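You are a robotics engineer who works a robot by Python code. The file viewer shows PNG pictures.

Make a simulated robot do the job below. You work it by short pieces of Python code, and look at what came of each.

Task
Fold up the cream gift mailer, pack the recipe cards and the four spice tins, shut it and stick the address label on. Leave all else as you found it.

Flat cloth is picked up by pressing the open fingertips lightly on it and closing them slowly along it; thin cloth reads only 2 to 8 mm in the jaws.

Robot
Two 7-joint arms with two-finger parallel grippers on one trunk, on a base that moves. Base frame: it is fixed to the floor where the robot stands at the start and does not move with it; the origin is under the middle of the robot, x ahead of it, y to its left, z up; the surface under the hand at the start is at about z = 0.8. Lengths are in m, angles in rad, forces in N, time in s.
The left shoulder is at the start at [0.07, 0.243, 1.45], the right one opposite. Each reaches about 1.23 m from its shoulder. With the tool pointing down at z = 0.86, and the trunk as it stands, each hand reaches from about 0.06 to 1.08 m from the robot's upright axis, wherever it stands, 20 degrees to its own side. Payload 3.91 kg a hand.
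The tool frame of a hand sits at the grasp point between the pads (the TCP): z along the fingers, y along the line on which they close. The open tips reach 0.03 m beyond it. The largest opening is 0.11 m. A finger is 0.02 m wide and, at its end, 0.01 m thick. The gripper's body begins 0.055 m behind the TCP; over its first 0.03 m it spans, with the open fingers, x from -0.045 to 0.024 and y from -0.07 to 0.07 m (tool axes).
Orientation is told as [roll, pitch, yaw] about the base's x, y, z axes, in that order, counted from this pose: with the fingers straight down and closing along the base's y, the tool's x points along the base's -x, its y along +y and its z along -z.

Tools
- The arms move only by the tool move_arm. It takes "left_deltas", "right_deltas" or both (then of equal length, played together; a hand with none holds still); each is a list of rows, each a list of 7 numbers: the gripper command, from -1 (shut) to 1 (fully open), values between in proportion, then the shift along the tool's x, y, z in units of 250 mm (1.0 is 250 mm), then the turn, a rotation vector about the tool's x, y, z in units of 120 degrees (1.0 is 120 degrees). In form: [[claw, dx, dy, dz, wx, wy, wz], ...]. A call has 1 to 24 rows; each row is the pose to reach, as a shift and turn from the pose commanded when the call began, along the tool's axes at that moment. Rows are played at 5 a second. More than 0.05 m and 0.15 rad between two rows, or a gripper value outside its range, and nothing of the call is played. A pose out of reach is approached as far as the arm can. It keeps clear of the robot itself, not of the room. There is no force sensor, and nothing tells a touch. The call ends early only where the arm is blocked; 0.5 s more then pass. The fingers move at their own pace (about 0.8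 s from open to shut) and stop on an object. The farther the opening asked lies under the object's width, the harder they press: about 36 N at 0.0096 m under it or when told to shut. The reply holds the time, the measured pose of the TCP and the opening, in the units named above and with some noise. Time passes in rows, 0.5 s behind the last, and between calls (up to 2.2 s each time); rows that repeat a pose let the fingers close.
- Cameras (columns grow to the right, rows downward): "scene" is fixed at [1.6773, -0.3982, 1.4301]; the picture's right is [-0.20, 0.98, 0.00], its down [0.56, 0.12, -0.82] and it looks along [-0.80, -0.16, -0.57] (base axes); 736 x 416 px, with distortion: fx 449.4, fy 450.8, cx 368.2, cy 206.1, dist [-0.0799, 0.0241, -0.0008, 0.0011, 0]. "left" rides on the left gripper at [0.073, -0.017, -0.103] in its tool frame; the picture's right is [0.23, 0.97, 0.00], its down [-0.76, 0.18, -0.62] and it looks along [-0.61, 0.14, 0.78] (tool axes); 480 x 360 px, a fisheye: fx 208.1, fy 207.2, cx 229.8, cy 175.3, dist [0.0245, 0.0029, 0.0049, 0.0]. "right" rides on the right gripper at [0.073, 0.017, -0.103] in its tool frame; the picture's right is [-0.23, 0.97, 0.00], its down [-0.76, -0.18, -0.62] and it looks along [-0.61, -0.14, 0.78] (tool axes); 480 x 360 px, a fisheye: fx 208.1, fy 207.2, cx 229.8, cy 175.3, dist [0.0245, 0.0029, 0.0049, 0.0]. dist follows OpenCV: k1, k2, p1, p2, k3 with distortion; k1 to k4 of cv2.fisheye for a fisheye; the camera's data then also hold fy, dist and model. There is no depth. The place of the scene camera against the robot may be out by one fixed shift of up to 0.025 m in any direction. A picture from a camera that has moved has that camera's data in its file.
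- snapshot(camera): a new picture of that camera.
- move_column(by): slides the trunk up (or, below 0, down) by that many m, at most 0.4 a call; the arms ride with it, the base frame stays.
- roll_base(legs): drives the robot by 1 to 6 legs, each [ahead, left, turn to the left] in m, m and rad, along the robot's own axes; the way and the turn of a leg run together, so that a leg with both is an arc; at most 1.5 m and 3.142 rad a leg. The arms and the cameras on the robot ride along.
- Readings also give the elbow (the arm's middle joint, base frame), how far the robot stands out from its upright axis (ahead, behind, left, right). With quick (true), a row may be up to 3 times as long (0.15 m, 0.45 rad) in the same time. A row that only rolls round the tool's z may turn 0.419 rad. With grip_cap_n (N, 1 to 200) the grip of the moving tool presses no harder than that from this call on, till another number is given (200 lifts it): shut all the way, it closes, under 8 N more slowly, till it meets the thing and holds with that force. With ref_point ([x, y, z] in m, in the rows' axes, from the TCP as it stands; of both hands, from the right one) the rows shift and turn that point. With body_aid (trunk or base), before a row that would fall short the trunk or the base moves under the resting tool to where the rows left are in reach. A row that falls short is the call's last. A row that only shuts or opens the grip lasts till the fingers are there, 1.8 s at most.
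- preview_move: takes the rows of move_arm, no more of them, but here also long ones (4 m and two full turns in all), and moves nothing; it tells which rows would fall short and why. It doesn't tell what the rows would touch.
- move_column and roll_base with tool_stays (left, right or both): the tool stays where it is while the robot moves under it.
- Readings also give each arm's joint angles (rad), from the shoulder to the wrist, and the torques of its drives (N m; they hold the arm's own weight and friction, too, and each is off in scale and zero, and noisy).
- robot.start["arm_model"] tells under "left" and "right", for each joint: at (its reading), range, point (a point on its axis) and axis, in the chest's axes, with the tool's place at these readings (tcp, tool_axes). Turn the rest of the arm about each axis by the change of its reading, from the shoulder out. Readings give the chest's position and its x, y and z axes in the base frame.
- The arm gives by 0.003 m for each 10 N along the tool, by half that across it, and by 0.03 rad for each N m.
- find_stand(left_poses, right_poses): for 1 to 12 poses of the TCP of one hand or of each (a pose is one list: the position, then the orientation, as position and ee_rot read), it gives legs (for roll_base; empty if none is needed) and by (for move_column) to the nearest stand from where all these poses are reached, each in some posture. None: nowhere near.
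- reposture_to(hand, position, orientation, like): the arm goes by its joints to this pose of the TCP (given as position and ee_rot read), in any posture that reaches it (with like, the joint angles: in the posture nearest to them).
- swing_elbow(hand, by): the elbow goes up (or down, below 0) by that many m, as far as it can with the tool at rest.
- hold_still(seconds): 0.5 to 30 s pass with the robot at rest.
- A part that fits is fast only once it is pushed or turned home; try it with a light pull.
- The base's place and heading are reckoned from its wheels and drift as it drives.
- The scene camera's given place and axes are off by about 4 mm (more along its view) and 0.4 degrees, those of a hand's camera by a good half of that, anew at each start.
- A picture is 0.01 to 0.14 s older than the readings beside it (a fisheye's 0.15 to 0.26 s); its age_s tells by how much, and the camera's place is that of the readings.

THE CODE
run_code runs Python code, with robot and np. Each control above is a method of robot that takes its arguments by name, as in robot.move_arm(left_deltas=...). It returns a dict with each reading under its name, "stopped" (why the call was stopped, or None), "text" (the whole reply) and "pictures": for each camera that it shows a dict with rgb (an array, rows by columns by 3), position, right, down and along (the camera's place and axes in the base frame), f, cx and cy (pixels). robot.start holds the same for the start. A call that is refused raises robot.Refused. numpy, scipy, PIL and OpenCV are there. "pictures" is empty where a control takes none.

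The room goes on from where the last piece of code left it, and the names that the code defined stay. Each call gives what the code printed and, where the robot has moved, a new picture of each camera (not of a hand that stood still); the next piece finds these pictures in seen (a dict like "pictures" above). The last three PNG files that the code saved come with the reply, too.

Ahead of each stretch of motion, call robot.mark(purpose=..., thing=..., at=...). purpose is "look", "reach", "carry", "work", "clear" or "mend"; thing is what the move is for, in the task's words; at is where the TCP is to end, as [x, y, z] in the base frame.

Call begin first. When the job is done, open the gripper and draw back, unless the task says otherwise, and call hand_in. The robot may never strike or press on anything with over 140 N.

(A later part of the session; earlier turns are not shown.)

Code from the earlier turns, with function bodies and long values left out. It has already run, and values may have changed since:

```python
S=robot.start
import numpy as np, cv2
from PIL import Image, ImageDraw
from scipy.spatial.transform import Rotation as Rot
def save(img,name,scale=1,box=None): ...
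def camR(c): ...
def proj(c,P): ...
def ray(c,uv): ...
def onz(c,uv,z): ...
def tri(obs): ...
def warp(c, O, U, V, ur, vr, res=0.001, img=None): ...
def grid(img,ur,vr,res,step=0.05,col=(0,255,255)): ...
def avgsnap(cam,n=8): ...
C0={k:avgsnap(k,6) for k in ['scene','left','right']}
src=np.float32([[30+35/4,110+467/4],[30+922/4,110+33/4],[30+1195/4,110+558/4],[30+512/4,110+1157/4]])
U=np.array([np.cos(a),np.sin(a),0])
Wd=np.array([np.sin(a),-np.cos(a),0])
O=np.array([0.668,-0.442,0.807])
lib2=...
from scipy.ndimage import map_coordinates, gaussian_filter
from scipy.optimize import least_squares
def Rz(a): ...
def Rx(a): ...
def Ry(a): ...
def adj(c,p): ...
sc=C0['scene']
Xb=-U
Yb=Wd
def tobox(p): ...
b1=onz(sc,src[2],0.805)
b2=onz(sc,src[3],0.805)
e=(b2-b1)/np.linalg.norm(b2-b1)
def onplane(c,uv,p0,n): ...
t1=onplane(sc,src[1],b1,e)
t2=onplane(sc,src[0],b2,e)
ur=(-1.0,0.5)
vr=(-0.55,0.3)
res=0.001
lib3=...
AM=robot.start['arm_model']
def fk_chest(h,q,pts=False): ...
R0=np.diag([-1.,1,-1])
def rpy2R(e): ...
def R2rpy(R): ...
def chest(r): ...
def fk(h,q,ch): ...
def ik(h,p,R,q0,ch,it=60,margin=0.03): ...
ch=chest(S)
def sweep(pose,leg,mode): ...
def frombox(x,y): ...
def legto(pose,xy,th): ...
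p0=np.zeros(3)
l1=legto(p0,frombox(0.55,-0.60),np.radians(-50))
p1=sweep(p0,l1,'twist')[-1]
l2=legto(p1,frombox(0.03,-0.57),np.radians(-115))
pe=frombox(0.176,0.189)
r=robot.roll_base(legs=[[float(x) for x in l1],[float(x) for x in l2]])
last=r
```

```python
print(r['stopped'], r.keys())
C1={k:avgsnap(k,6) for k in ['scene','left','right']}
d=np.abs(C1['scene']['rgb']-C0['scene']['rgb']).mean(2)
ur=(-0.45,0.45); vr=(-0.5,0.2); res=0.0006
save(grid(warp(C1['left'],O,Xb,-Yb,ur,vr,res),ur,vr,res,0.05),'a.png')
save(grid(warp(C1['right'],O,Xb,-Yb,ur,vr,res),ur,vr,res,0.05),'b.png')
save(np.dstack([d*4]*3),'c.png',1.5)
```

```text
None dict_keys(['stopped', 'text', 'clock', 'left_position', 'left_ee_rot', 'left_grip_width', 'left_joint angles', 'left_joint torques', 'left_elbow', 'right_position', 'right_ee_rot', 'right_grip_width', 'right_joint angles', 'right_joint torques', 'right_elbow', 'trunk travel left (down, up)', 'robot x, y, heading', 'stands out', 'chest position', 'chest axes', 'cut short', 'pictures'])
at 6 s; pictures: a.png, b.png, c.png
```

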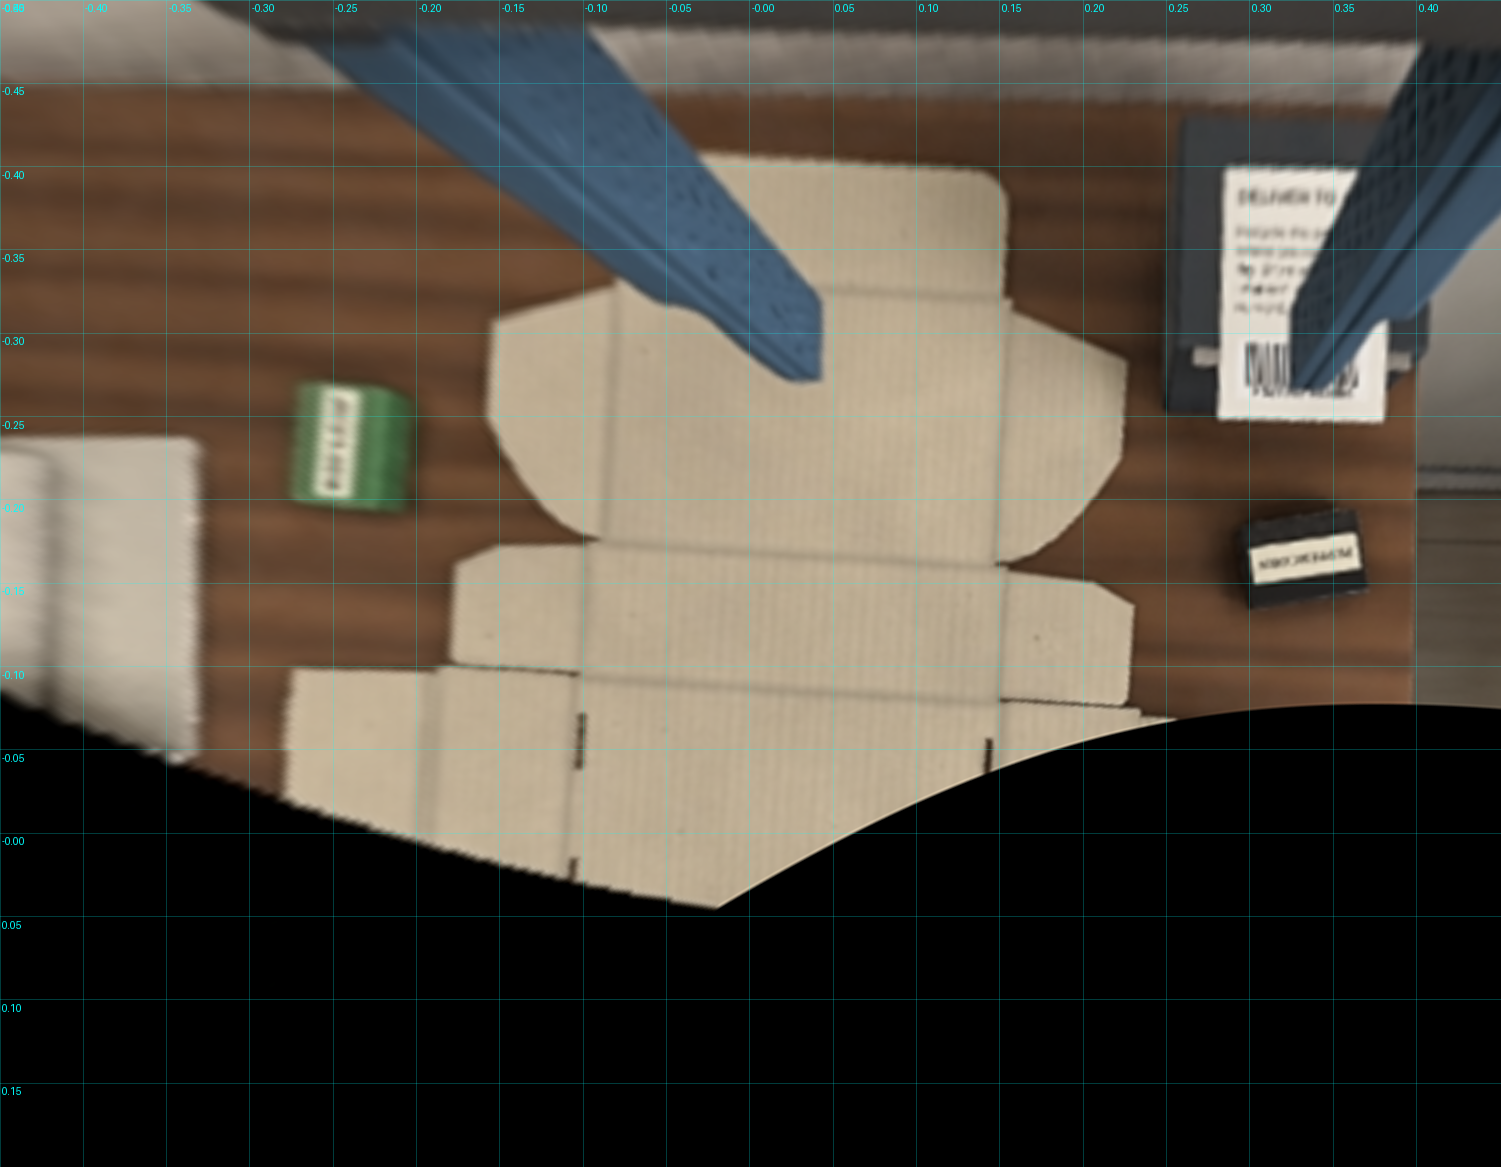

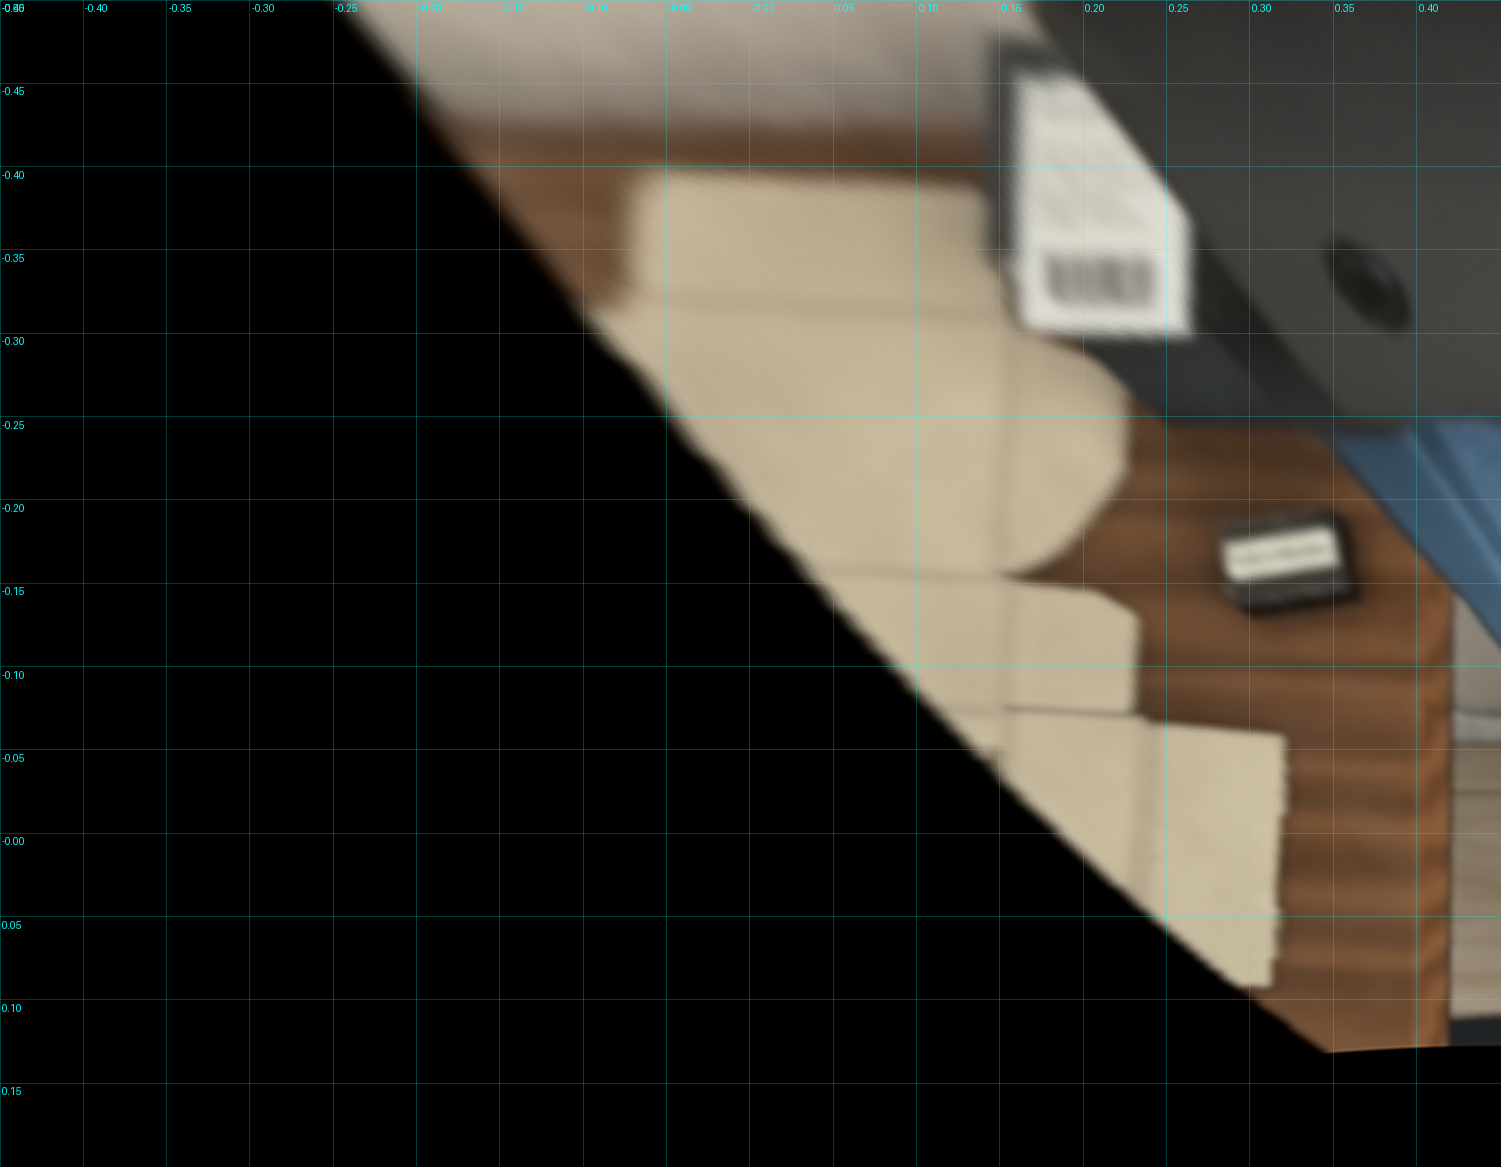

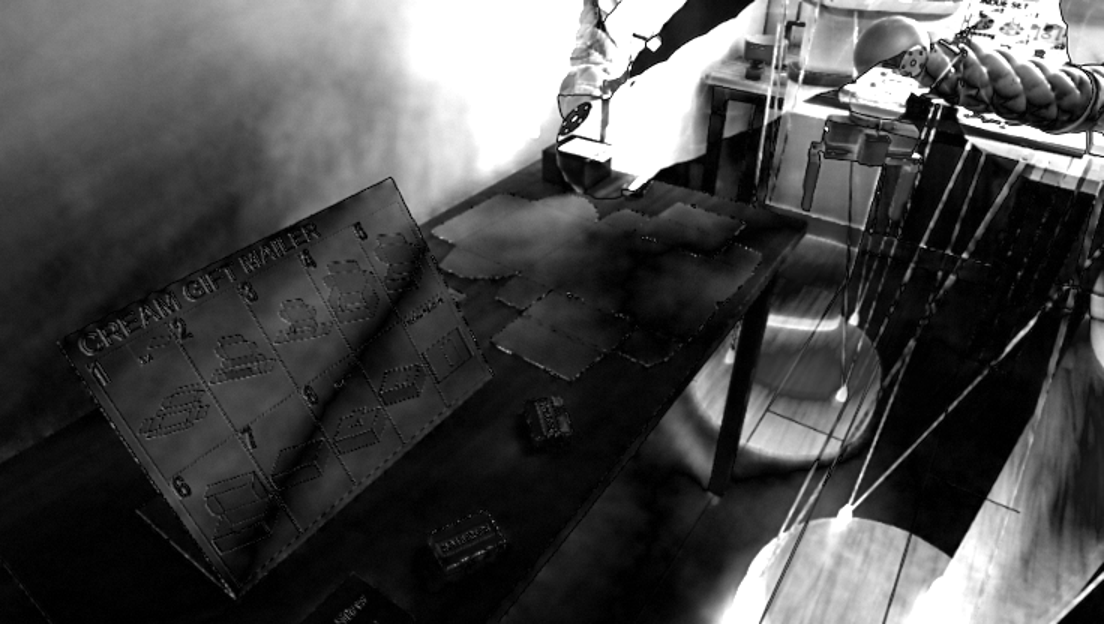

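```python
D0=dict(fx=0.127,fy=0.081,wx=0.124,fw=0.162,bw=0.162,ex=0.201,so=0.207,st=0.215,si=0.295,sy=0.083,iy0=0.079,iy1=0.075,lx=0.116,ly=0.319,ty=0.395,tx=0.112,dx=0.188,slx=0.1205,sl0=0.026,sl1=0.059)
def flat_edges(D):
    E=[]  # (p0,p1,kind,outward normal)
    for s in (-1,1):
        E+=[((s*0.015,-D['fw']),(s*0.118,-D['fw']),'o',(0,-1)),
            ((s*D['ex'],-0.090),(s*D['ex'],-0.138),'o',(s,0)),((s*D['ex'],0.090),(s*D['ex'],0.138),'o',(s,0)),
            ((s*D['si'],-0.018),(s*D['si'],0.018),'o',(s,0)),
            ((s*0.222,D['iy0']),(s*0.287,D['iy1']),'o',(0,1)),((s*0.222,-D['iy0']),(s*0.287,-D['iy1']),'o',(0,-1)),
            ((s*D['dx'],0.24),(s*D['dx'],0.283),'o',(s,0)),((s*D['tx'],0.328),(s*D['tx'],0.37),'o',(s,0)),
            ((0,D['ty']),(s*0.085,D['ty']),'o',(0,1)),
            ((s*D['slx'],D['sl0']+0.006),(s*D['slx'],D['sl1']-0.006),'s',(1,0)),((s*D['slx'],-D['sl0']-0.006),(s*D['slx'],-D['sl1']+0.006),'s',(1,0)),
            ((s*D['fx'],-0.018),(s*D['fx'],0.018),'c',(1,0)),
            ((s*D['wx'],0.092),(s*D['wx'],0.152),'c',(1,0)),((s*D['wx'],-0.092),(s*D['wx'],-0.152),'c',(1,0)),
            ((s*D['lx'],0.175),(s*D['lx'],0.305),'c',(1,0)),
            ((s*(D['so']+D['st'])/2,-0.07),(s*(D['so']+D['st'])/2,0.07),'w',(1,0)),
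            ((s*0.135,D['sy']),(s*0.195,D['sy']),'s',(0,1)),((s*0.135,-D['sy']),(s*0.195,-D['sy']),'s',(0,1)),
            ((0,D['fy']),(s*0.11,D['fy']),'c',(0,1)),((0,-D['fy']),(s*0.11,-D['fy']),'c',(0,1)),
            ((0,D['bw']),(s*0.105,D['bw']),'c',(0,1)),((0,D['ly']),(s*0.10,D['ly']),'c',(0,1))]
    return E
NS=5
def flat_samples(D):
    P=[];T=[];N=[];K=[]
    for p0,p1,k,n in flat_edges(D):
        p0=np.array(p0);p1=np.array(p1);t=(p1-p0)/np.linalg.norm(p1-p0)
        for s in np.linspace(0.05,0.95,NS): P.append(p0+(p1-p0)*s);T.append(t);N.append(n);K.append(k)
    z=lambda a:np.c_[np.array(a,float),np.zeros(len(a))]
    return z(P),z(T),z(N),K
def b2w(pose,P): return np.asarray(P)@Rz(pose[3]).T+np.array(pose[:3])
def measure_flat(c,pose,D,rng=0.007):
    P,T,N,K=flat_samples(D); img=c['rgb'].astype(float); g=img[...,1]
    out=[]; ss=np.arange(-rng-0.006,rng+0.006,0.0002); tt=np.linspace(-0.004,0.004,5)
    for i in range(len(P)):
        Q=b2w(pose,P[i]+ss[:,None,None]*N[i]+tt[None,:,None]*T[i]); uv=proj(c,Q)
        if uv[...,0].min()<2 or uv[...,1].min()<2 or uv[...,0].max()>g.shape[1]-3 or uv[...,1].max()>g.shape[0]-3: continue
        pr=np.stack([map_coordinates(img[...,k],[uv[...,1],uv[...,0]],order=1) for k in range(3)],-1)
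        if pr[...,0].min()<25 or (pr[...,0]-pr[...,2]).min()<10: continue
        v=pr[...,1].mean(1); m=np.abs(ss)<rng
        pxs=np.linalg.norm(uv[-1,2]-uv[0,2])/(ss[-1]-ss[0])
        if K[i]=='o':
            hi,lo=v[:10].mean(),v[-10:].mean()
            if hi<110 or hi-lo<50: continue
            s=ss[0]+0.0002*(np.clip((v-lo)/(hi-lo),0,1).sum()-0.5)
        else:
            if min(v[:8].mean(),v[-8:].mean())<110: continue
            base=np.linspace(v[:8].mean(),v[-8:].mean(),len(v)); dd=gaussian_filter(base-v,25 if K[i]=='w' else 4)
            j=np.argmax(dd*m)
            if dd[j]<(12 if K[i]=='s' else 4): continue
            w=np.clip(dd-0.6*dd[j],0,None)*(np.abs(ss-ss[j])<0.005); s=(w*ss).sum()/w.sum()
        if abs(s)>rng: continue
        q=b2w(pose,P[i]+s*N[i]); u=proj(c,q); t2=proj(c,b2w(pose,P[i]+s*N[i]+0.002*T[i]))-u; t2/=np.linalg.norm(t2)
        out.append((i,u,np.array([-t2[1],t2[0]])))
    return out
poseA=np.array([0.669,-0.442,0.807,np.radians(155)])
poseB=np.r_[(O+0.021*Xb+0.006*Yb)[:2],0.807,np.radians(155-2.6)]
scp=np.zeros(6); 
def shifted(c,d): c=dict(c); c['position']=c['position']+d; return c
sc0=shifted(C0['scene'],0.011*Xb-0.010*Yb)
views=[(C0['right'],'right',0),(C0['left'],'left',0),(sc0,'scene',0),(C1['left'],'left',1),(C1['right'],'right',1)]
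keys=[k for k in D0 if k not in('so','sl0','sl1')]
def unpack(x):
    cp={'left':x[0:6],'right':x[6:12],'scene':x[12:18]}
    poses=[np.r_[x[18:20],x[24],x[20]],np.r_[x[21:23],x[24],x[23]]]
    D=dict(D0); D.update({k:x[25+i] for i,k in enumerate(keys)}); D['so']=D['st']-0.008
    return cp,poses,D
x=np.r_[np.zeros(18),poseA[[0,1,3]],poseB[[0,1,3]],0.807,[D0[k] for k in keys]]
for it,rng in enumerate((0.012,0.008,0.005,0.004)):
    cp,poses,D=unpack(x)
    Ms=[measure_flat(adj(c,cp[k]),poses[j],D,rng) for c,k,j in views]
    def res(x,sep=False):
        cp,poses,D=unpack(x); P=flat_samples(D)[0]; R=[]
        for (c,k,j),M in zip(views,Ms):
            idx=[m[0] for m in M]; u=proj(adj(c,cp[k]),b2w(poses[j],P[idx]))
            R.append(((u-np.array([m[1] for m in M]))*np.array([m[2] for m in M])).sum(1)/0.4)
        if sep: return R
        return np.concatenate(R+[2*x[0:12]/np.tile([0.0015]*3+[0.0025]*3,2),2*x[12:15]/0.012,2*x[15:18]/0.005,(x[25:]-[D0[k] for k in keys])/0.005])
    x=least_squares(res,x,loss='soft_l1',x_scale=0.001).x
    print([(len(r_),round(0.4*np.median(np.abs(r_)),2)) for r_ in res(x,True)])
cp,poses,D=unpack(x); np.set_printoptions(suppress=True,precision=4,linewidth=160)
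print(cp,poses,{k:round(float(v),4) for k,v in D.items()},sep='\n')
```

```text
[(147, np.float64(0.18)), (70, np.float64(0.16)), (218, np.float64(0.08)), (108, np.float64(0.16)), (63, np.float64(0.12))]
[(149, np.float64(0.16)), (70, np.float64(0.14)), (218, np.float64(0.08)), (107, np.float64(0.13)), (65, np.float64(0.11))]
[(149, np.float64(0.16)), (71, np.float64(0.14)), (218, np.float64(0.08)), (108, np.float64(0.12)), (66, np.float64(0.09))]
[(149, np.float64(0.16)), (71, np.float64(0.14)), (218, np.float64(0.07)), (108, np.float64(0.11)), (66, np.float64(0.09))]
{'left': array([ 0.0001, -0.001 ,  0.0009,  0.0023,  0.0002, -0.0023]), 'right': array([-0.    ,  0.0016, -0.0012, -0.0024, -0.0024,  0.0043]), 'scene': array([ 0.0004,  0.0059,  0.0044,  0.003 , -0.001 , -0.0025])}
[array([ 0.6721, -0.4436,  0.8077,  2.6962]), array([ 0.6479, -0.4366,  0.8077,  2.6458])]
{'fx': 0.1277, 'fy': 0.0813, 'wx': 0.1248, 'fw': 0.162, 'bw': 0.1619, 'ex': 0.202, 'so': 0.2082, 'st': 0.2162, 'si': 0.2949, 'sy': 0.0838, 'iy0': 0.0788, 'iy1': 0.0762, 'lx': 0.1168, 'ly': 0.3209, 'ty': 0.3967, 'tx': 0.112, 'dx': 0.1885, 'slx': 0.1219, 'sl0': 0.026, 'sl1': 0.059}
at 6 s; pictures: none, as the robot has not moved
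```

```python
lib4=r'''
def W2B(p): return np.asarray(p,float)@RW.T+OW
def B2W(p): return (np.asarray(p,float)-OW)@RW
def camW(c,name):
    if name=='scene':
        o=dict(SCW); o['rgb']=c['rgb']; return o
    c=adj(c,CP[name]); c['position']=B2W(c['position'])
    for k in ('right','down','along'): c[k]=c[k]@RW
    return c
def snap(name,n=3):
    cs=[robot.snapshot(camera=name)['pictures'][name] for i in range(n)]
    c=dict(cs[-1]); c['rgb']=np.mean([k['rgb'].astype(np.float32) for k in cs],0)
    for k in ('position','right','down','along'): c[k]=np.mean([q[k] for q in cs],0)
    o=camW(c,name); o['raw']=c; o['name']=name
    return o
RN=np.array([[0,-1,0],[-1,0,0],[0,0,-1.]])   # tool axes (columns) in W: x=-Y, y=-X, z=-Z
def ori(yaw=0,back=0,side=0):
    # yaw about Z first; back>0 leans the wrist to -Y; side>0 leans the wrist to +X (degrees)
    r=np.radians
    return Ry(r(side))@Rx(r(back))@Rz(r(yaw))@RN
TIP=0.03
def meas(r,h): return B2W(r[h+'_position']), RW.T@rpy2R(r[h+'_ee_rot'])
def tipof(p,R): return p+TIP*R[:,2]
def pose(pt,R,w,off=(0,0,TIP)):
    # tool point off is put at pt
    return (np.array(pt,float)-R@np.array(off,float),R,w)
def lerp(a,b,s):
    return (a[0]+(b[0]-a[0])*s, a[1]@Rot.from_rotvec(s*Rot.from_matrix(a[1].T@b[1]).as_rotvec()).as_matrix(), a[2]+(b[2]-a[2])*s)
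def angd(A,B): return np.linalg.norm(Rot.from_matrix(A.T@B).as_rotvec())
def dense(keys,v=0.04,w=0.13,blend=0):
    # keys: poses; returns fine list and its cost in rows
    F=[keys[0]]
    for a,b in zip(keys[:-1],keys[1:]):
        c=max(np.linalg.norm(b[0]-a[0])/v,angd(a[1],b[1])/w,abs(a[2]-b[2])/0.03,1e-3); n=max(1,int(np.ceil(c*10)))
        F+=[lerp(a,b,(i+1)/n) for i in range(n)]
    if blend:
        P=np.array([f[0] for f in F]); m=min(int(blend*10),len(P)-1)
        Pp=np.vstack([2*P[0]-P[m:0:-1],P,2*P[-1]-P[-2:-m-2:-1]]); k=np.hanning(2*m+3)[1:-1]; k/=k.sum()
        P=np.stack([np.convolve(Pp[:,i],k,'valid') for i in range(3)],1); F=[(P[i],f[1],f[2]) for i,f in enumerate(F)]
    c=np.r_[0,np.cumsum([max(np.linalg.norm(b[0]-a[0])/v,angd(a[1],b[1])/w,abs(a[2]-b[2])/0.03,1e-6) for a,b in zip(F[:-1],F[1:])])]
    return F,c
def route(keys,v=0.042,w=0.135,blend=1,n=None,ease=(1.5,2)):
    F,c=dense(keys,v,w,blend); e0,e1=ease
    N=max(1,int(np.ceil(c[-1]+e0/2+e1/2))) if n is None else n
    t=np.linspace(0,N,N*20+1); sp=np.minimum(1,np.minimum((t+1e-6)/max(e0,1e-6),(N-t+1e-6)/max(e1,1e-6)))
    s=np.r_[0,np.cumsum((sp[1:]+sp[:-1])/2)]; s=s/s[-1]*c[-1]; out=[]
    for x in s[20::20]:
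        i=min(np.searchsorted(c,x,side='right')-1,len(F)-2); out.append(lerp(F[i],F[i+1],min(1,(x-c[i])/(c[i+1]-c[i]))))
    return out
def torows(c0,L):
    return [[float(np.clip(w/0.055-1,-1,1))]+[float(x) for x in c0[1].T@(p-c0[0])/0.25]+[float(x) for x in Rot.from_matrix(c0[1].T@R).as_rotvec()/np.radians(120)] for p,R,w in L]
def pad(L,R):
    n=max(len(L or []),len(R or []))
    f=lambda A:None if not A else list(A)+[A[-1]]*(n-len(A))
    return f(L),f(R),n
def preview(L=None,R=None):
    L,R,n=pad(L,R); k=int(np.ceil(n/24)); idx=list(range(n-1,-1,-k))[::-1]; kw={}
    if L: kw['left_deltas']=torows(cmd['left'],[L[i] for i in idx])
    if R: kw['right_deltas']=torows(cmd['right'],[R[i] for i in idx])
    print(robot.preview_move(**kw)['text'])
LOG=[]
def report(r):
    for h in ('left','right'):
        p,R=meas(r,h); c=cmd[h]
        print(h,'tip',tipof(p,R).round(4),'err mm',((p-c[0])*1000).round(1),'rot',np.degrees(Rot.from_matrix(R@c[1].T).as_rotvec()).round(1),'w',r[h+'_grip_width'],'elb',B2W(r[h+'_elbow']).round(2),'\n   q',r[h+'_joint angles'],'tq',r[h+'_joint torques'])
    std={'stopped','text','clock','pictures','trunk travel left (down, up)','robot x, y, heading','stands out','chest position','chest axes'}
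    print('t',r['clock'],'stopped',r['stopped'],'chest',B2W(r['chest position']).round(3),{k:v for k,v in r.items() if k not in std and not k.startswith(('left_','right_'))})
def play(L=None,R=None,quiet=False,**kw):
    global last
    L,R,n=pad(L,R); m=int(np.ceil(n/24)); cuts=[int(round(i*n/m)) for i in range(m+1)]
    for a,b in zip(cuts[:-1],cuts[1:]):
        k=dict(kw)
        if L: k['left_deltas']=torows(cmd['left'],L[a:b])
        if R: k['right_deltas']=torows(cmd['right'],R[a:b])
        r=robot.move_arm(**k); last=r
        if L: cmd['left']=L[b-1]
        if R: cmd['right']=R[b-1]
        LOG.append((dict(cmd),{q:v for q,v in r.items() if q!='pictures'}))
        if r['stopped'] or 'cut short' in r:
            print('!!! STOP',r['text']); report(r); raise RuntimeError('stopped')
    if not quiet: report(r)
    return r
def mark(purpose,thing,ps): robot.mark(purpose=purpose,thing=thing,at=[float(x) for x in W2B(ps[0])])
def draw(c,lines,scale=3,box=None,gain=1.0,pts=None):
    im=Image.fromarray(np.clip(c['rgb']*gain,0,255).astype(np.uint8))
    box=box or (0,0,im.width,im.height); im=im.crop(box); im=im.resize((int(im.width*scale),int(im.height*scale)),Image.BICUBIC); d=ImageDraw.Draw(im,'RGBA')
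    for L,col in lines:
        L=np.array(L); Q=np.vstack([np.linspace(a,b,8) for a,b in zip(L[:-1],L[1:])]); u=(proj(c,Q)-box[:2]+0.5)*scale
        if np.abs(u).max()<1e5: d.line([tuple(x) for x in u],fill=col,width=1)
    return np.array(im)
def finger_lines(p,R,w):
    out=[]
    for s in (-1,1):
        Q=np.array([[0.01,s*w/2,-0.04],[0.01,s*w/2,TIP],[-0.01,s*w/2,TIP],[-0.01,s*w/2,-0.04]]); out.append((Q@R.T+p,(255,255,0,200)))
        Q=np.array([[0.01,s*w/2,TIP],[0.01,s*(w/2+0.01),TIP],[0.01,s*(w/2+0.01),-0.04]]); out.append((Q@R.T+p,(255,0,0,200)))
    return out
'''
open('lib4.py','w').write(lib4); exec(lib4)
CP=cp; OW=np.r_[poses[1][:2],0.8057]; RW=Rz(poses[1][3])
c=adj(sc0,cp['scene']); RA=Rz(poses[0][3]); OA=np.r_[poses[0][:2],0.8057]
SCW=dict(c); SCW['position']=(c['position']-OA)@RA
for k in ('right','down','along'): SCW[k]=c[k]@RA
print(SCW['position'])
for i in range(4): print(robot.snapshot(camera='left')['pictures']['left']['position'])
cmd={h:meas(last,h)+(0.11,) for h in ('left','right')}
report(last)
ims=[]
for h in ('left','right'):
    c=camW(C1[h],h); p,R=meas(last,h)
    ims.append(draw(c,finger_lines(p,R,0.11),5,(80,100,400,230),1.3))
save(np.vstack(ims),'a.png')
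```

```text
[-0.876  -0.4841  0.617 ]
[ 0.418  -0.4509  1.1284]
[ 0.418  -0.4509  1.1284]
[ 0.418  -0.4509  1.1284]
[ 0.418  -0.4509  1.1284]
left tip [0.1755 0.1948 0.1891] err mm [0. 0. 0.] rot [0. 0. 0.] w 0.1099 elb [-0.24 -0.08  0.32] 
   q [0.888, 0.131, -1.082, 1.496, 0.838, -1.813, 1.096] tq [59.96, -9.16, 19.96, 19.49, 0.47, -0.55, -0.23]
right tip [0.6261 0.0095 0.1849] err mm [0. 0. 0.] rot [0. 0. 0.] w 0.11 elb [ 0.64 -0.46  0.22] 
   q [-0.058, 0.654, 0.293, 1.991, 0.724, -2.012, 0.042] tq [17.79, 31.86, 10.08, 12.01, 0.04, 0.15, 0.08]
t 6.4 stopped None chest [ 0.067 -0.558  0.644] {'cut short': 'leg 2'}
at 6 s; pictures: a.png
```

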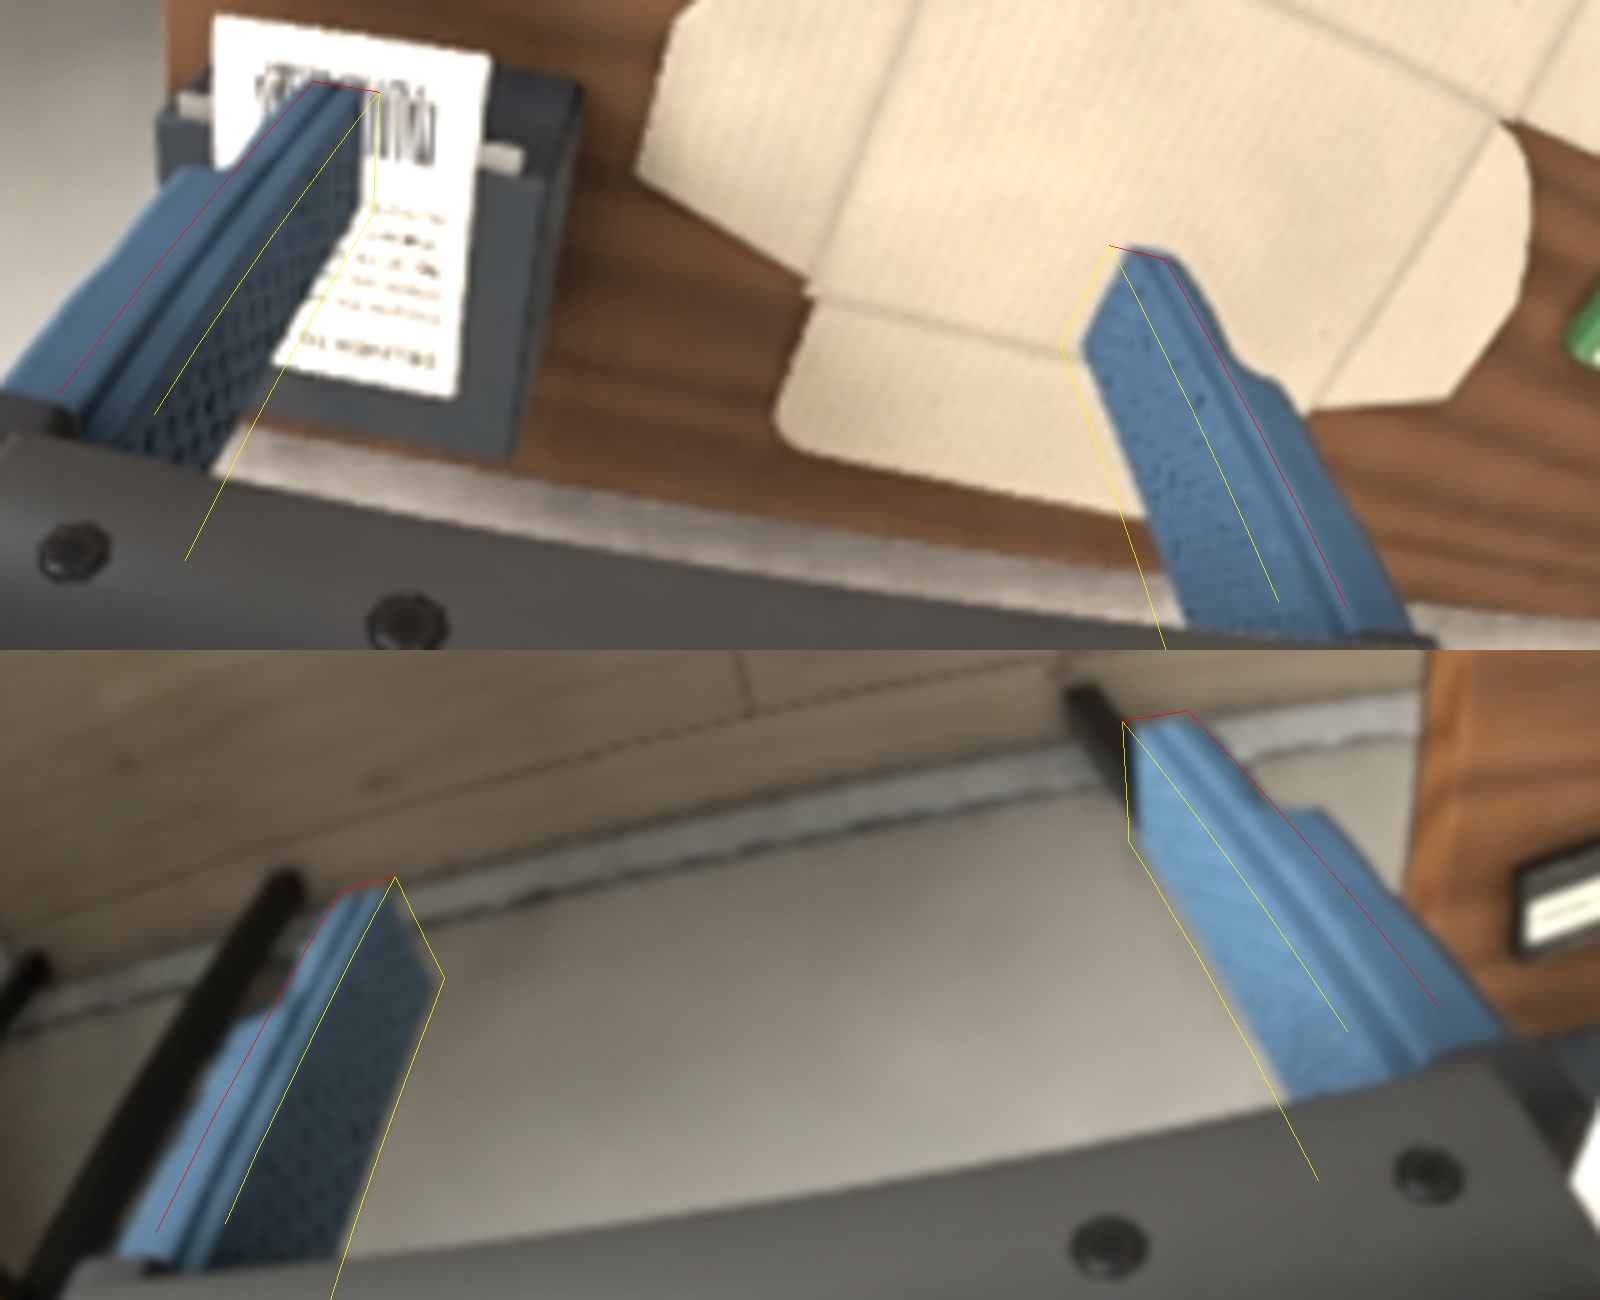

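```python
for h in ('left','right'):
    cmd[h]=(cmd[h][0],RW.T@rpy2R([0,0,-2.0235]),0.11)
RH=ori(0,0,-10)
Lh=pose([-0.07,0.02,0.03],RH,0.0)
RP=ori(90,3.5,0); wP=0.08
Rh=pose([0.07,-0.168,0.03],RP,wP,(0,wP/2,TIP))
Lm=lerp(cmd['left'],Lh,0.75); Lm=(Lm[0]+[0,0,0.02],Lm[1],Lm[2])
Rm=lerp(cmd['right'],Rh,0.8); Rm=(Rm[0]+[0,0,0.03],Rm[1],Rm[2])
Rr=route([cmd['right'],Rm,Rh],blend=2); Lr=route([cmd['left'],Lm,Lh],n=len(Rr)-4,blend=2)
print(len(Rr)); preview(Lr,Rr)
```

```text
16
every row is in reach
at 6 s; pictures: scene
```

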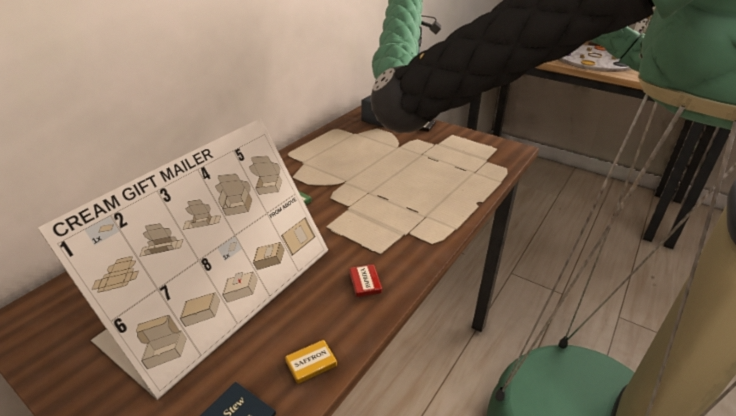

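```python
mark('reach','cream gift mailer',Rh)
r=play(Lr,Rr)
C2={k:snap(k,4) for k in ('scene','left','right')}
ur=(-0.32,0.32); vr=(-0.42,0.22); res=0.0008
save(np.hstack([grid(warp(C2[k],[0,0,0.002],[1,0,0],[0,-1,0],ur,vr,res),ur,vr,res,0.04) for k in ('left','right')]),'a.png')
```

```text
left tip [-0.0732  0.0188  0.0289] err mm [-3.1 -1.2 -1. ] rot [-0.1  0.3  0.1] w 0.0001 elb [-0.5  -0.3   0.26] 
   q [0.48, 0.663, -1.009, 1.92, 0.843, -1.468, 0.949] tq [39.79, 6.68, 18.66, 21.76, 0.41, -0.54, -0.25]
right tip [ 0.0688 -0.129   0.0349] err mm [-1.1 -0.9  2.4] rot [-0.   0.2  0.2] w 0.0797 elb [ 0.52 -0.35  0.17] 
   q [0.23, 0.492, -1.016, 2.143, 0.403, -1.78, -0.396] tq [19.96, 6.0, 6.14, 15.0, -0.05, 0.2, 0.04]
t 11.1 stopped None chest [ 0.061 -0.559  0.644] {"left joints allow a turn about the tool's z of": [4.538, -2.793], "right joints allow a turn about the tool's z of": [2.269, -3.665]}
at 11 s; pictures: scene, right, left, a.png
```

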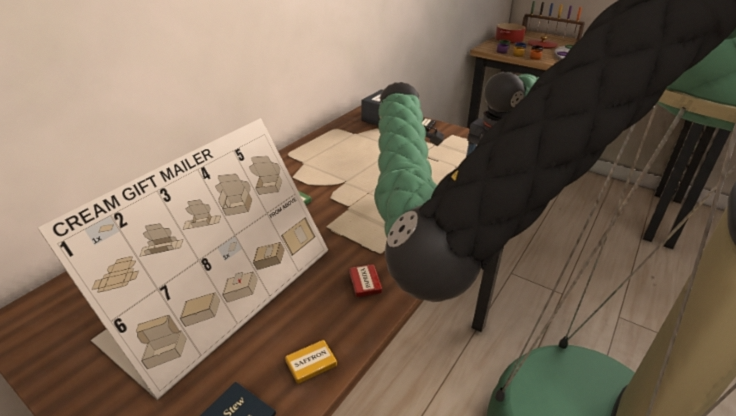

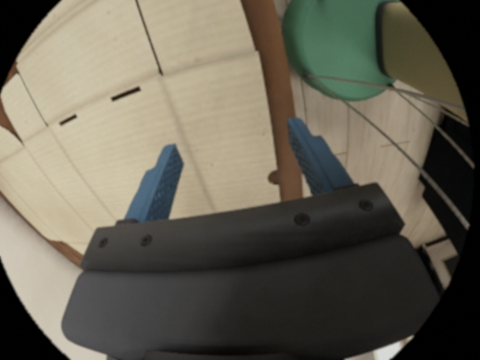

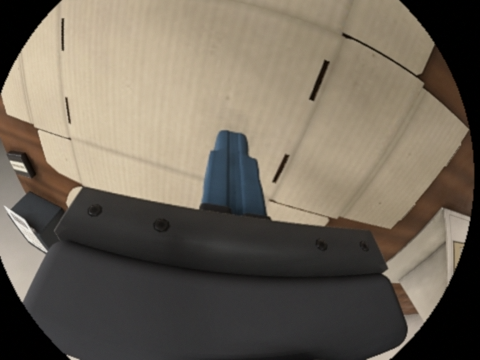

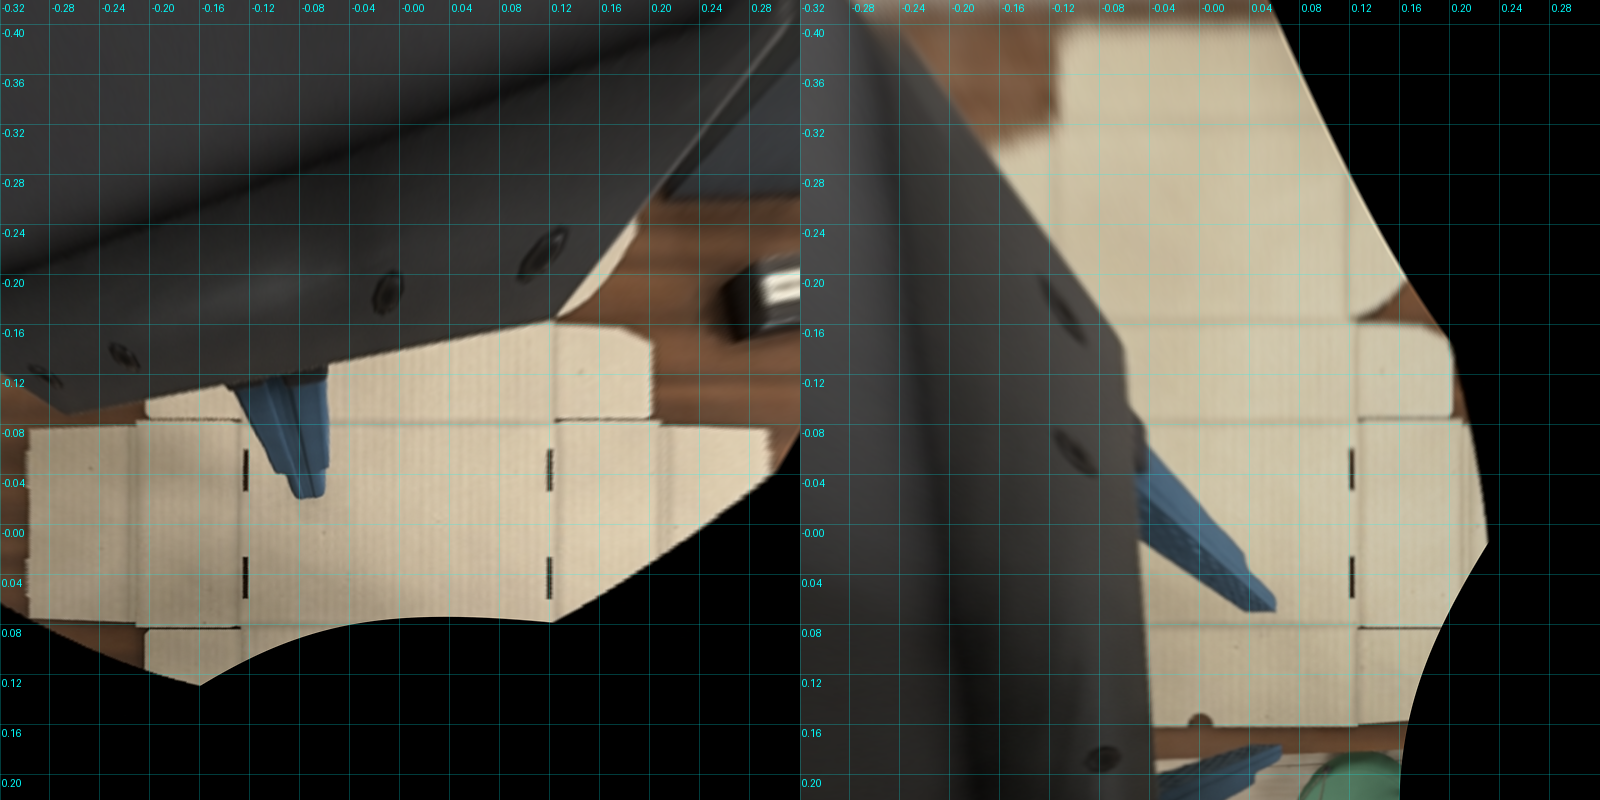

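```python
views=[(C0['right'],'right',0),(C0['left'],'left',0),(sc0,'scene',0),(C1['left'],'left',1),(C1['right'],'right',1),(C2['left']['raw'],'left',1),(C2['right']['raw'],'right',1)]
nk=25+len(keys); x=np.r_[x[:nk],np.zeros(6*len(views))]
def vc(x,i):
    c,k,j=views[i]; return adj(adj(c,unpack(x)[0][k]),x[nk+6*i:nk+6*i+6])
for it,rng in enumerate((0.005,0.004)):
    cp,poses,D=unpack(x)
    Ms=[measure_flat(vc(x,i),poses[v[2]],D,rng) for i,v in enumerate(views)]
    def res(x,sep=False):
        cp,poses,D=unpack(x); P=flat_samples(D)[0]; R=[]
        for i,((c,k,j),M) in enumerate(zip(views,Ms)):
            idx=[m[0] for m in M]; u=proj(vc(x,i),b2w(poses[j],P[idx]))
            R.append(((u-np.array([m[1] for m in M]))*np.array([m[2] for m in M])).sum(1)/0.4)
        if sep: return R
        return np.concatenate(R+[x[0:12]/np.tile([0.0015]*3+[0.0025]*3,2),x[12:15]/0.012,x[15:18]/0.005,(x[25:nk]-[D0[k] for k in keys])/0.005,x[nk:]/np.tile([0.0006]*3+[0.002]*3,len(views))])
    x=least_squares(res,x,loss='soft_l1',x_scale=0.001).x
    print([(len(r_),round(float(0.4*np.median(np.abs(r_))),2)) for r_ in res(x,True)])
cp,poses,D=unpack(x)
print(cp,poses,{k:round(float(v),4) for k,v in D.items()},x[nk:].reshape(-1,6),sep='\n')
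print('blank in W',B2W(poses[1][:3]),np.degrees(poses[1][3]-2.6458))
save(np.hstack([C2['left']['rgb'][10:250,150:420],C2['right']['rgb'][10:250,80:350]]),'a.png',3)
```

```text
[(149, 0.16), (71, 0.1), (218, 0.07), (108, 0.12), (66, 0.07), (88, 0.15), (85, 0.11)]
[(149, 0.16), (72, 0.11), (217, 0.07), (109, 0.12), (66, 0.08), (89, 0.14), (83, 0.12)]
{'left': array([-0.0008, -0.0007,  0.0016,  0.002 ,  0.0009, -0.0018]), 'right': array([ 0.0002,  0.0014, -0.0003, -0.0026, -0.0033,  0.0049]), 'scene': array([-0.0025,  0.0079,  0.0041,  0.0031,  0.0001, -0.0017])}
[array([ 0.6733, -0.4448,  0.8067,  2.695 ]), array([ 0.6477, -0.4381,  0.8067,  2.6452])]
{'fx': 0.1279, 'fy': 0.0813, 'wx': 0.1251, 'fw': 0.1621, 'bw': 0.1619, 'ex': 0.2024, 'so': 0.208, 'st': 0.216, 'si': 0.2953, 'sy': 0.0838, 'iy0': 0.0786, 'iy1': 0.0762, 'lx': 0.1171, 'ly': 0.3212, 'ty': 0.3972, 'tx': 0.1123, 'dx': 0.1889, 'slx': 0.1216, 'sl0': 0.026, 'sl1': 0.059}
[[ 0.      0.0001  0.     -0.001  -0.0025 -0.0005]
 [ 0.0001  0.0001 -0.0004  0.     -0.0003 -0.0002]
 [-0.      0.      0.      0.0004  0.     -0.0003]
 [ 0.0003  0.0002  0.0006 -0.0001 -0.0002 -0.    ]
 [-0.     -0.     -0.0002  0.0004  0.0001  0.0007]
 [-0.0005 -0.0007  0.0001  0.0013  0.0012 -0.0008]
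 [ 0.      0.0001  0.0001 -0.0006  0.0001  0.0016]]
blank in W [-0.0006  0.0014  0.001 ] -0.0359858550499642
at 11 s; pictures: a.png
```

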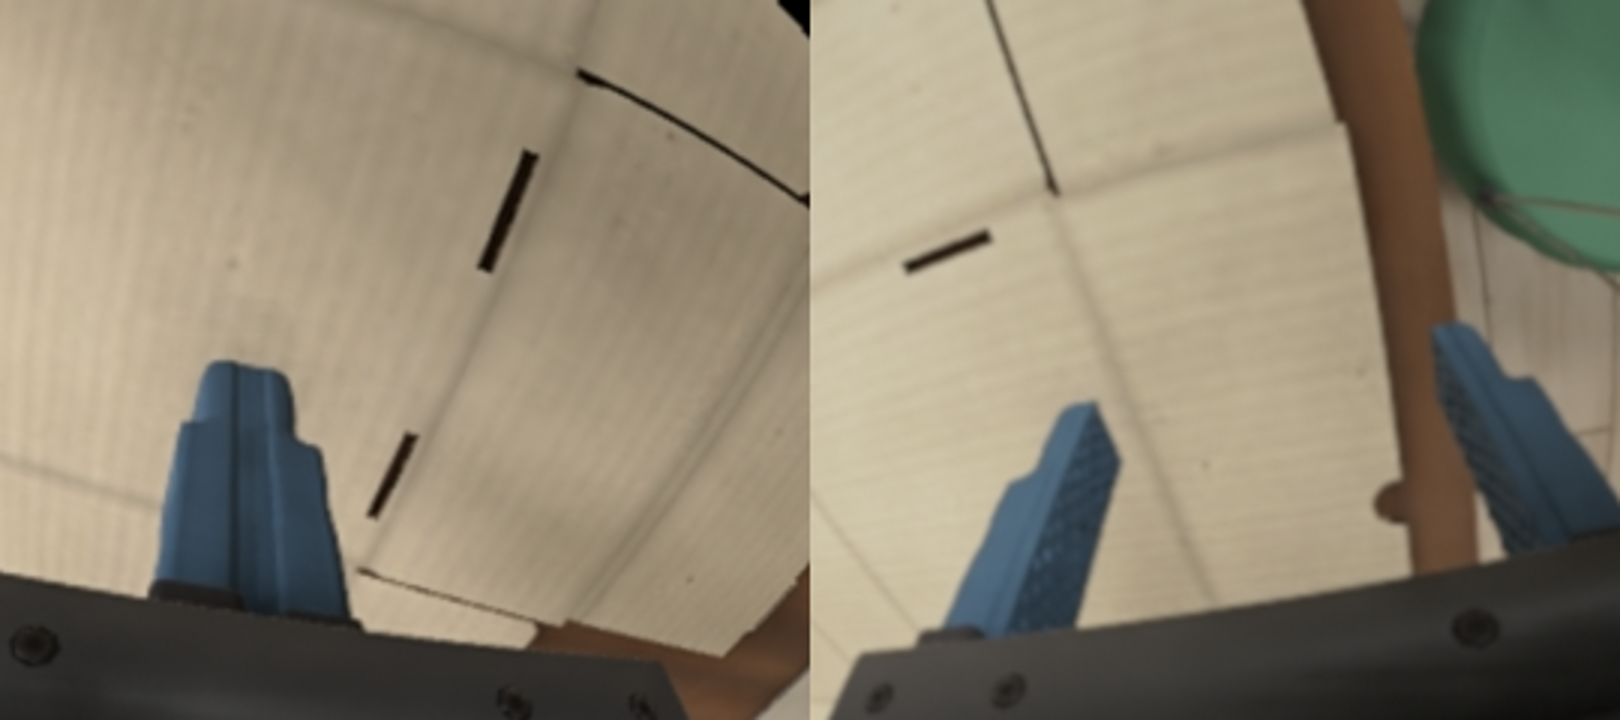

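```python
CP=cp
oldc={h:(W2B(cmd[h][0]),RW@cmd[h][1]) for h in cmd}
OW=np.r_[poses[1][:2],0.8047]; RW=Rz(poses[1][3])
c=vc(x,2); RA=Rz(poses[0][3]); OA=np.r_[poses[0][:2],0.8047]
SCW=dict(c); SCW['position']=(c['position']-OA)@RA
for k in ('right','down','along'): SCW[k]=c[k]@RA
for h,dv in (('left',[-0.0022,-0.0008,-0.0007]),('right',[-0.0008,-0.0006,0.0017])):
    cmd[h]=(B2W(oldc[h][0])+dv,RW.T@oldc[h][1],cmd[h][2])
L1=pose([-0.07,0.02,-0.001],RH,0.0); R1=pose([0.07,-0.1665,-0.002],RP,wP,(0,wP/2,TIP))
mark('reach','cream gift mailer front wall',R1)
r=play(route([cmd['left'],L1],v=0.012),route([cmd['right'],R1],v=0.012))
```

```text
left tip [-0.0717  0.0204  0.0008] err mm [-1.5  0.4  1.9] rot [-0.1  0.3  0.2] w 0.0001 elb [-0.49 -0.3   0.25] 
   q [0.473, 0.649, -1.031, 1.868, 0.826, -1.421, 0.93] tq [39.03, 6.28, 18.12, 21.0, 0.52, -0.4, -0.27]
right tip [ 0.0695 -0.1288  0.0002] err mm [-0.4 -2.2 -0.3] rot [-0.   0.2  0.3] w 0.0797 elb [ 0.53 -0.35  0.17] 
   q [0.215, 0.494, -1.03, 2.082, 0.382, -1.712, -0.41] tq [20.16, 6.45, 6.79, 15.67, 0.14, 0.27, 0.05]
t 12.5 stopped None chest [ 0.062 -0.561  0.646] {"left joints allow a turn about the tool's z of": [4.538, -2.967], "right joints allow a turn about the tool's z of": [2.443, -3.665]}
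at 12 s; pictures: scene, right, left
```

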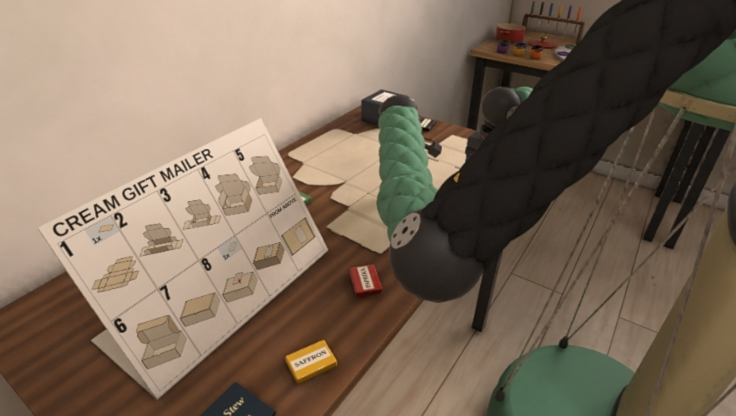

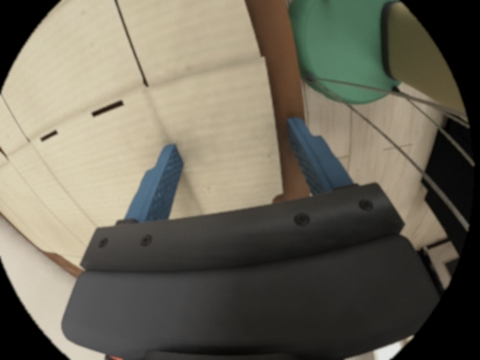

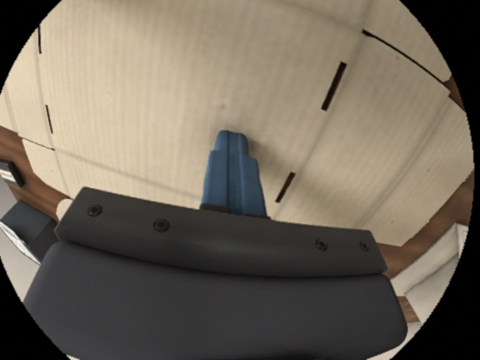

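```python
def force(h,r0,r1):
    ch=chest(r1); p,R,P,A=fk(h,r1[h+'_joint angles'],ch); t=p+TIP*R[:,2]
    J=np.cross(A,t-P); d=np.array(r1[h+'_joint torques'])-np.array(r0[h+'_joint torques'])
    wt=np.array([1,1,1,1.3,3,3,3.]); f=np.linalg.lstsq(J*wt[:,None],-d*wt,rcond=None)[0]
    return (f@RW).round(1)
rfree=LOG[0][1]; r1=last
L1=pose([-0.07,0.02,-0.006],RH,0.0); R1=pose([0.07,-0.1655,-0.005],RP,wP,(0,wP/2,TIP))
r=play([L1],[R1])
for h in cmd: print(h,force(h,rfree,r1),force(h,rfree,r))
```

```text
left tip [-0.0715  0.0199 -0.0009] err mm [-1.4 -0.1  5.2] rot [-0.1  0.3  0.2] w 0.0001 elb [-0.49 -0.3   0.25] 
   q [0.473, 0.648, -1.031, 1.864, 0.826, -1.419, 0.929] tq [36.37, 6.37, 16.23, 16.81, 0.22, -0.47, -0.3]
right tip [ 0.0691 -0.1266 -0.0021] err mm [-0.8 -1.   0.4] rot [-0.2  0.1  0.3] w 0.0796 elb [ 0.53 -0.36  0.17] 
   q [0.216, 0.492, -1.03, 2.075, 0.384, -1.709, -0.414] tq [18.42, 6.22, 5.32, 13.83, 0.13, 0.19, 0.02]
t 13.1 stopped None chest [ 0.061 -0.561  0.646] {"left joints allow a turn about the tool's z of": [4.538, -2.967], "right joints allow a turn about the tool's z of": [2.443, -3.665]}
left [-0.8 -0.4  2.1] [-1.4 -2.7 10.7]
right [-0.3  0.3 -1.4] [0.3 0.6 2.9]
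at 13 s; pictures: scene
```

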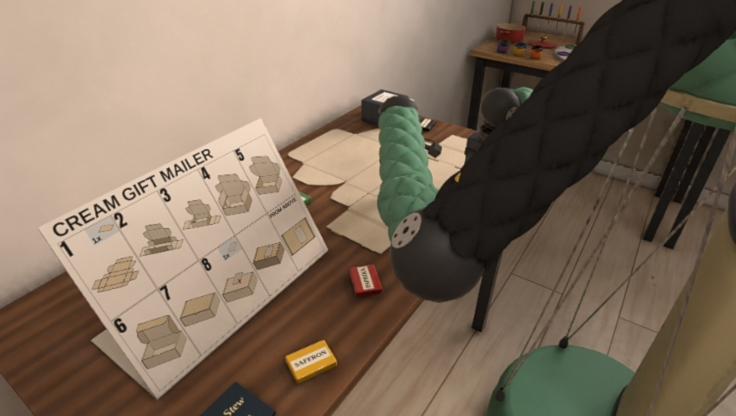

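```python
OW=OW-[0,0,0.002]; TIP=0.028
for h in cmd:
    cmd[h]=(cmd[h][0]+[0,0,0.002],cmd[h][1],cmd[h][2]); CP[h]=CP[h]+np.r_[0.002*np.array([0,-0.62,0.78]),0,0,0]
def pose(pt,R,w,off=None):
    off=(0,0,TIP) if off is None else off
    return (np.array(pt,float)-R@np.array(off,float),R,w)
def fw(th,r,back,w=0.08,X=0.07,dz=0):
    t=np.radians(th); return pose([X,-0.0813-r*np.cos(t),r*np.sin(t)+dz],ori(90,back,0),w,(0,w/2,TIP))
Rr=[fw(0,0.0785,3.5,dz=-0.001),fw(0,0.0762,3.5,dz=-0.001),fw(4,0.0762,4.5,dz=-0.001),fw(15,0.0762,8,dz=-0.001),fw(28,0.0765,12),fw(41,0.0765,15),fw(54,0.076,15),fw(66,0.072,15),fw(77,0.067,15),fw(87,0.063,15),fw(93,0.062,15)]
mark('work','cream gift mailer front wall',Rr[-1])
r=play(R=Rr)
for h in cmd: print(h,force(h,rfree,r))
```

```text
left tip [-0.072   0.0205  0.0031] err mm [-1.4  0.4  5.2] rot [0.1 0.4 0.2] w 0.0001 elb [-0.49 -0.3   0.25] 
   q [0.473, 0.648, -1.031, 1.866, 0.824, -1.419, 0.93] tq [34.65, 6.91, 15.44, 17.5, 0.28, -0.54, -0.3]
right tip [ 0.0677 -0.0407  0.0715] err mm [-2.3 -1.1 -0.7] rot [-0.5 -0.   0.3] w 0.0797 elb [ 0.52 -0.3   0.19] 
   q [0.33, 0.485, -1.007, 2.108, 0.312, -1.724, -0.433] tq [24.82, 5.6, 7.64, 14.88, -0.22, 0.2, 0.08]
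t 15.9 stopped None chest [ 0.061 -0.562  0.647] {"right joints allow a turn about the tool's z of": [2.443, -3.665]}
left [-1.3 -1.1 10.9]
right [-0.1 -2.9 -2.6]
at 16 s; pictures: scene, right
```

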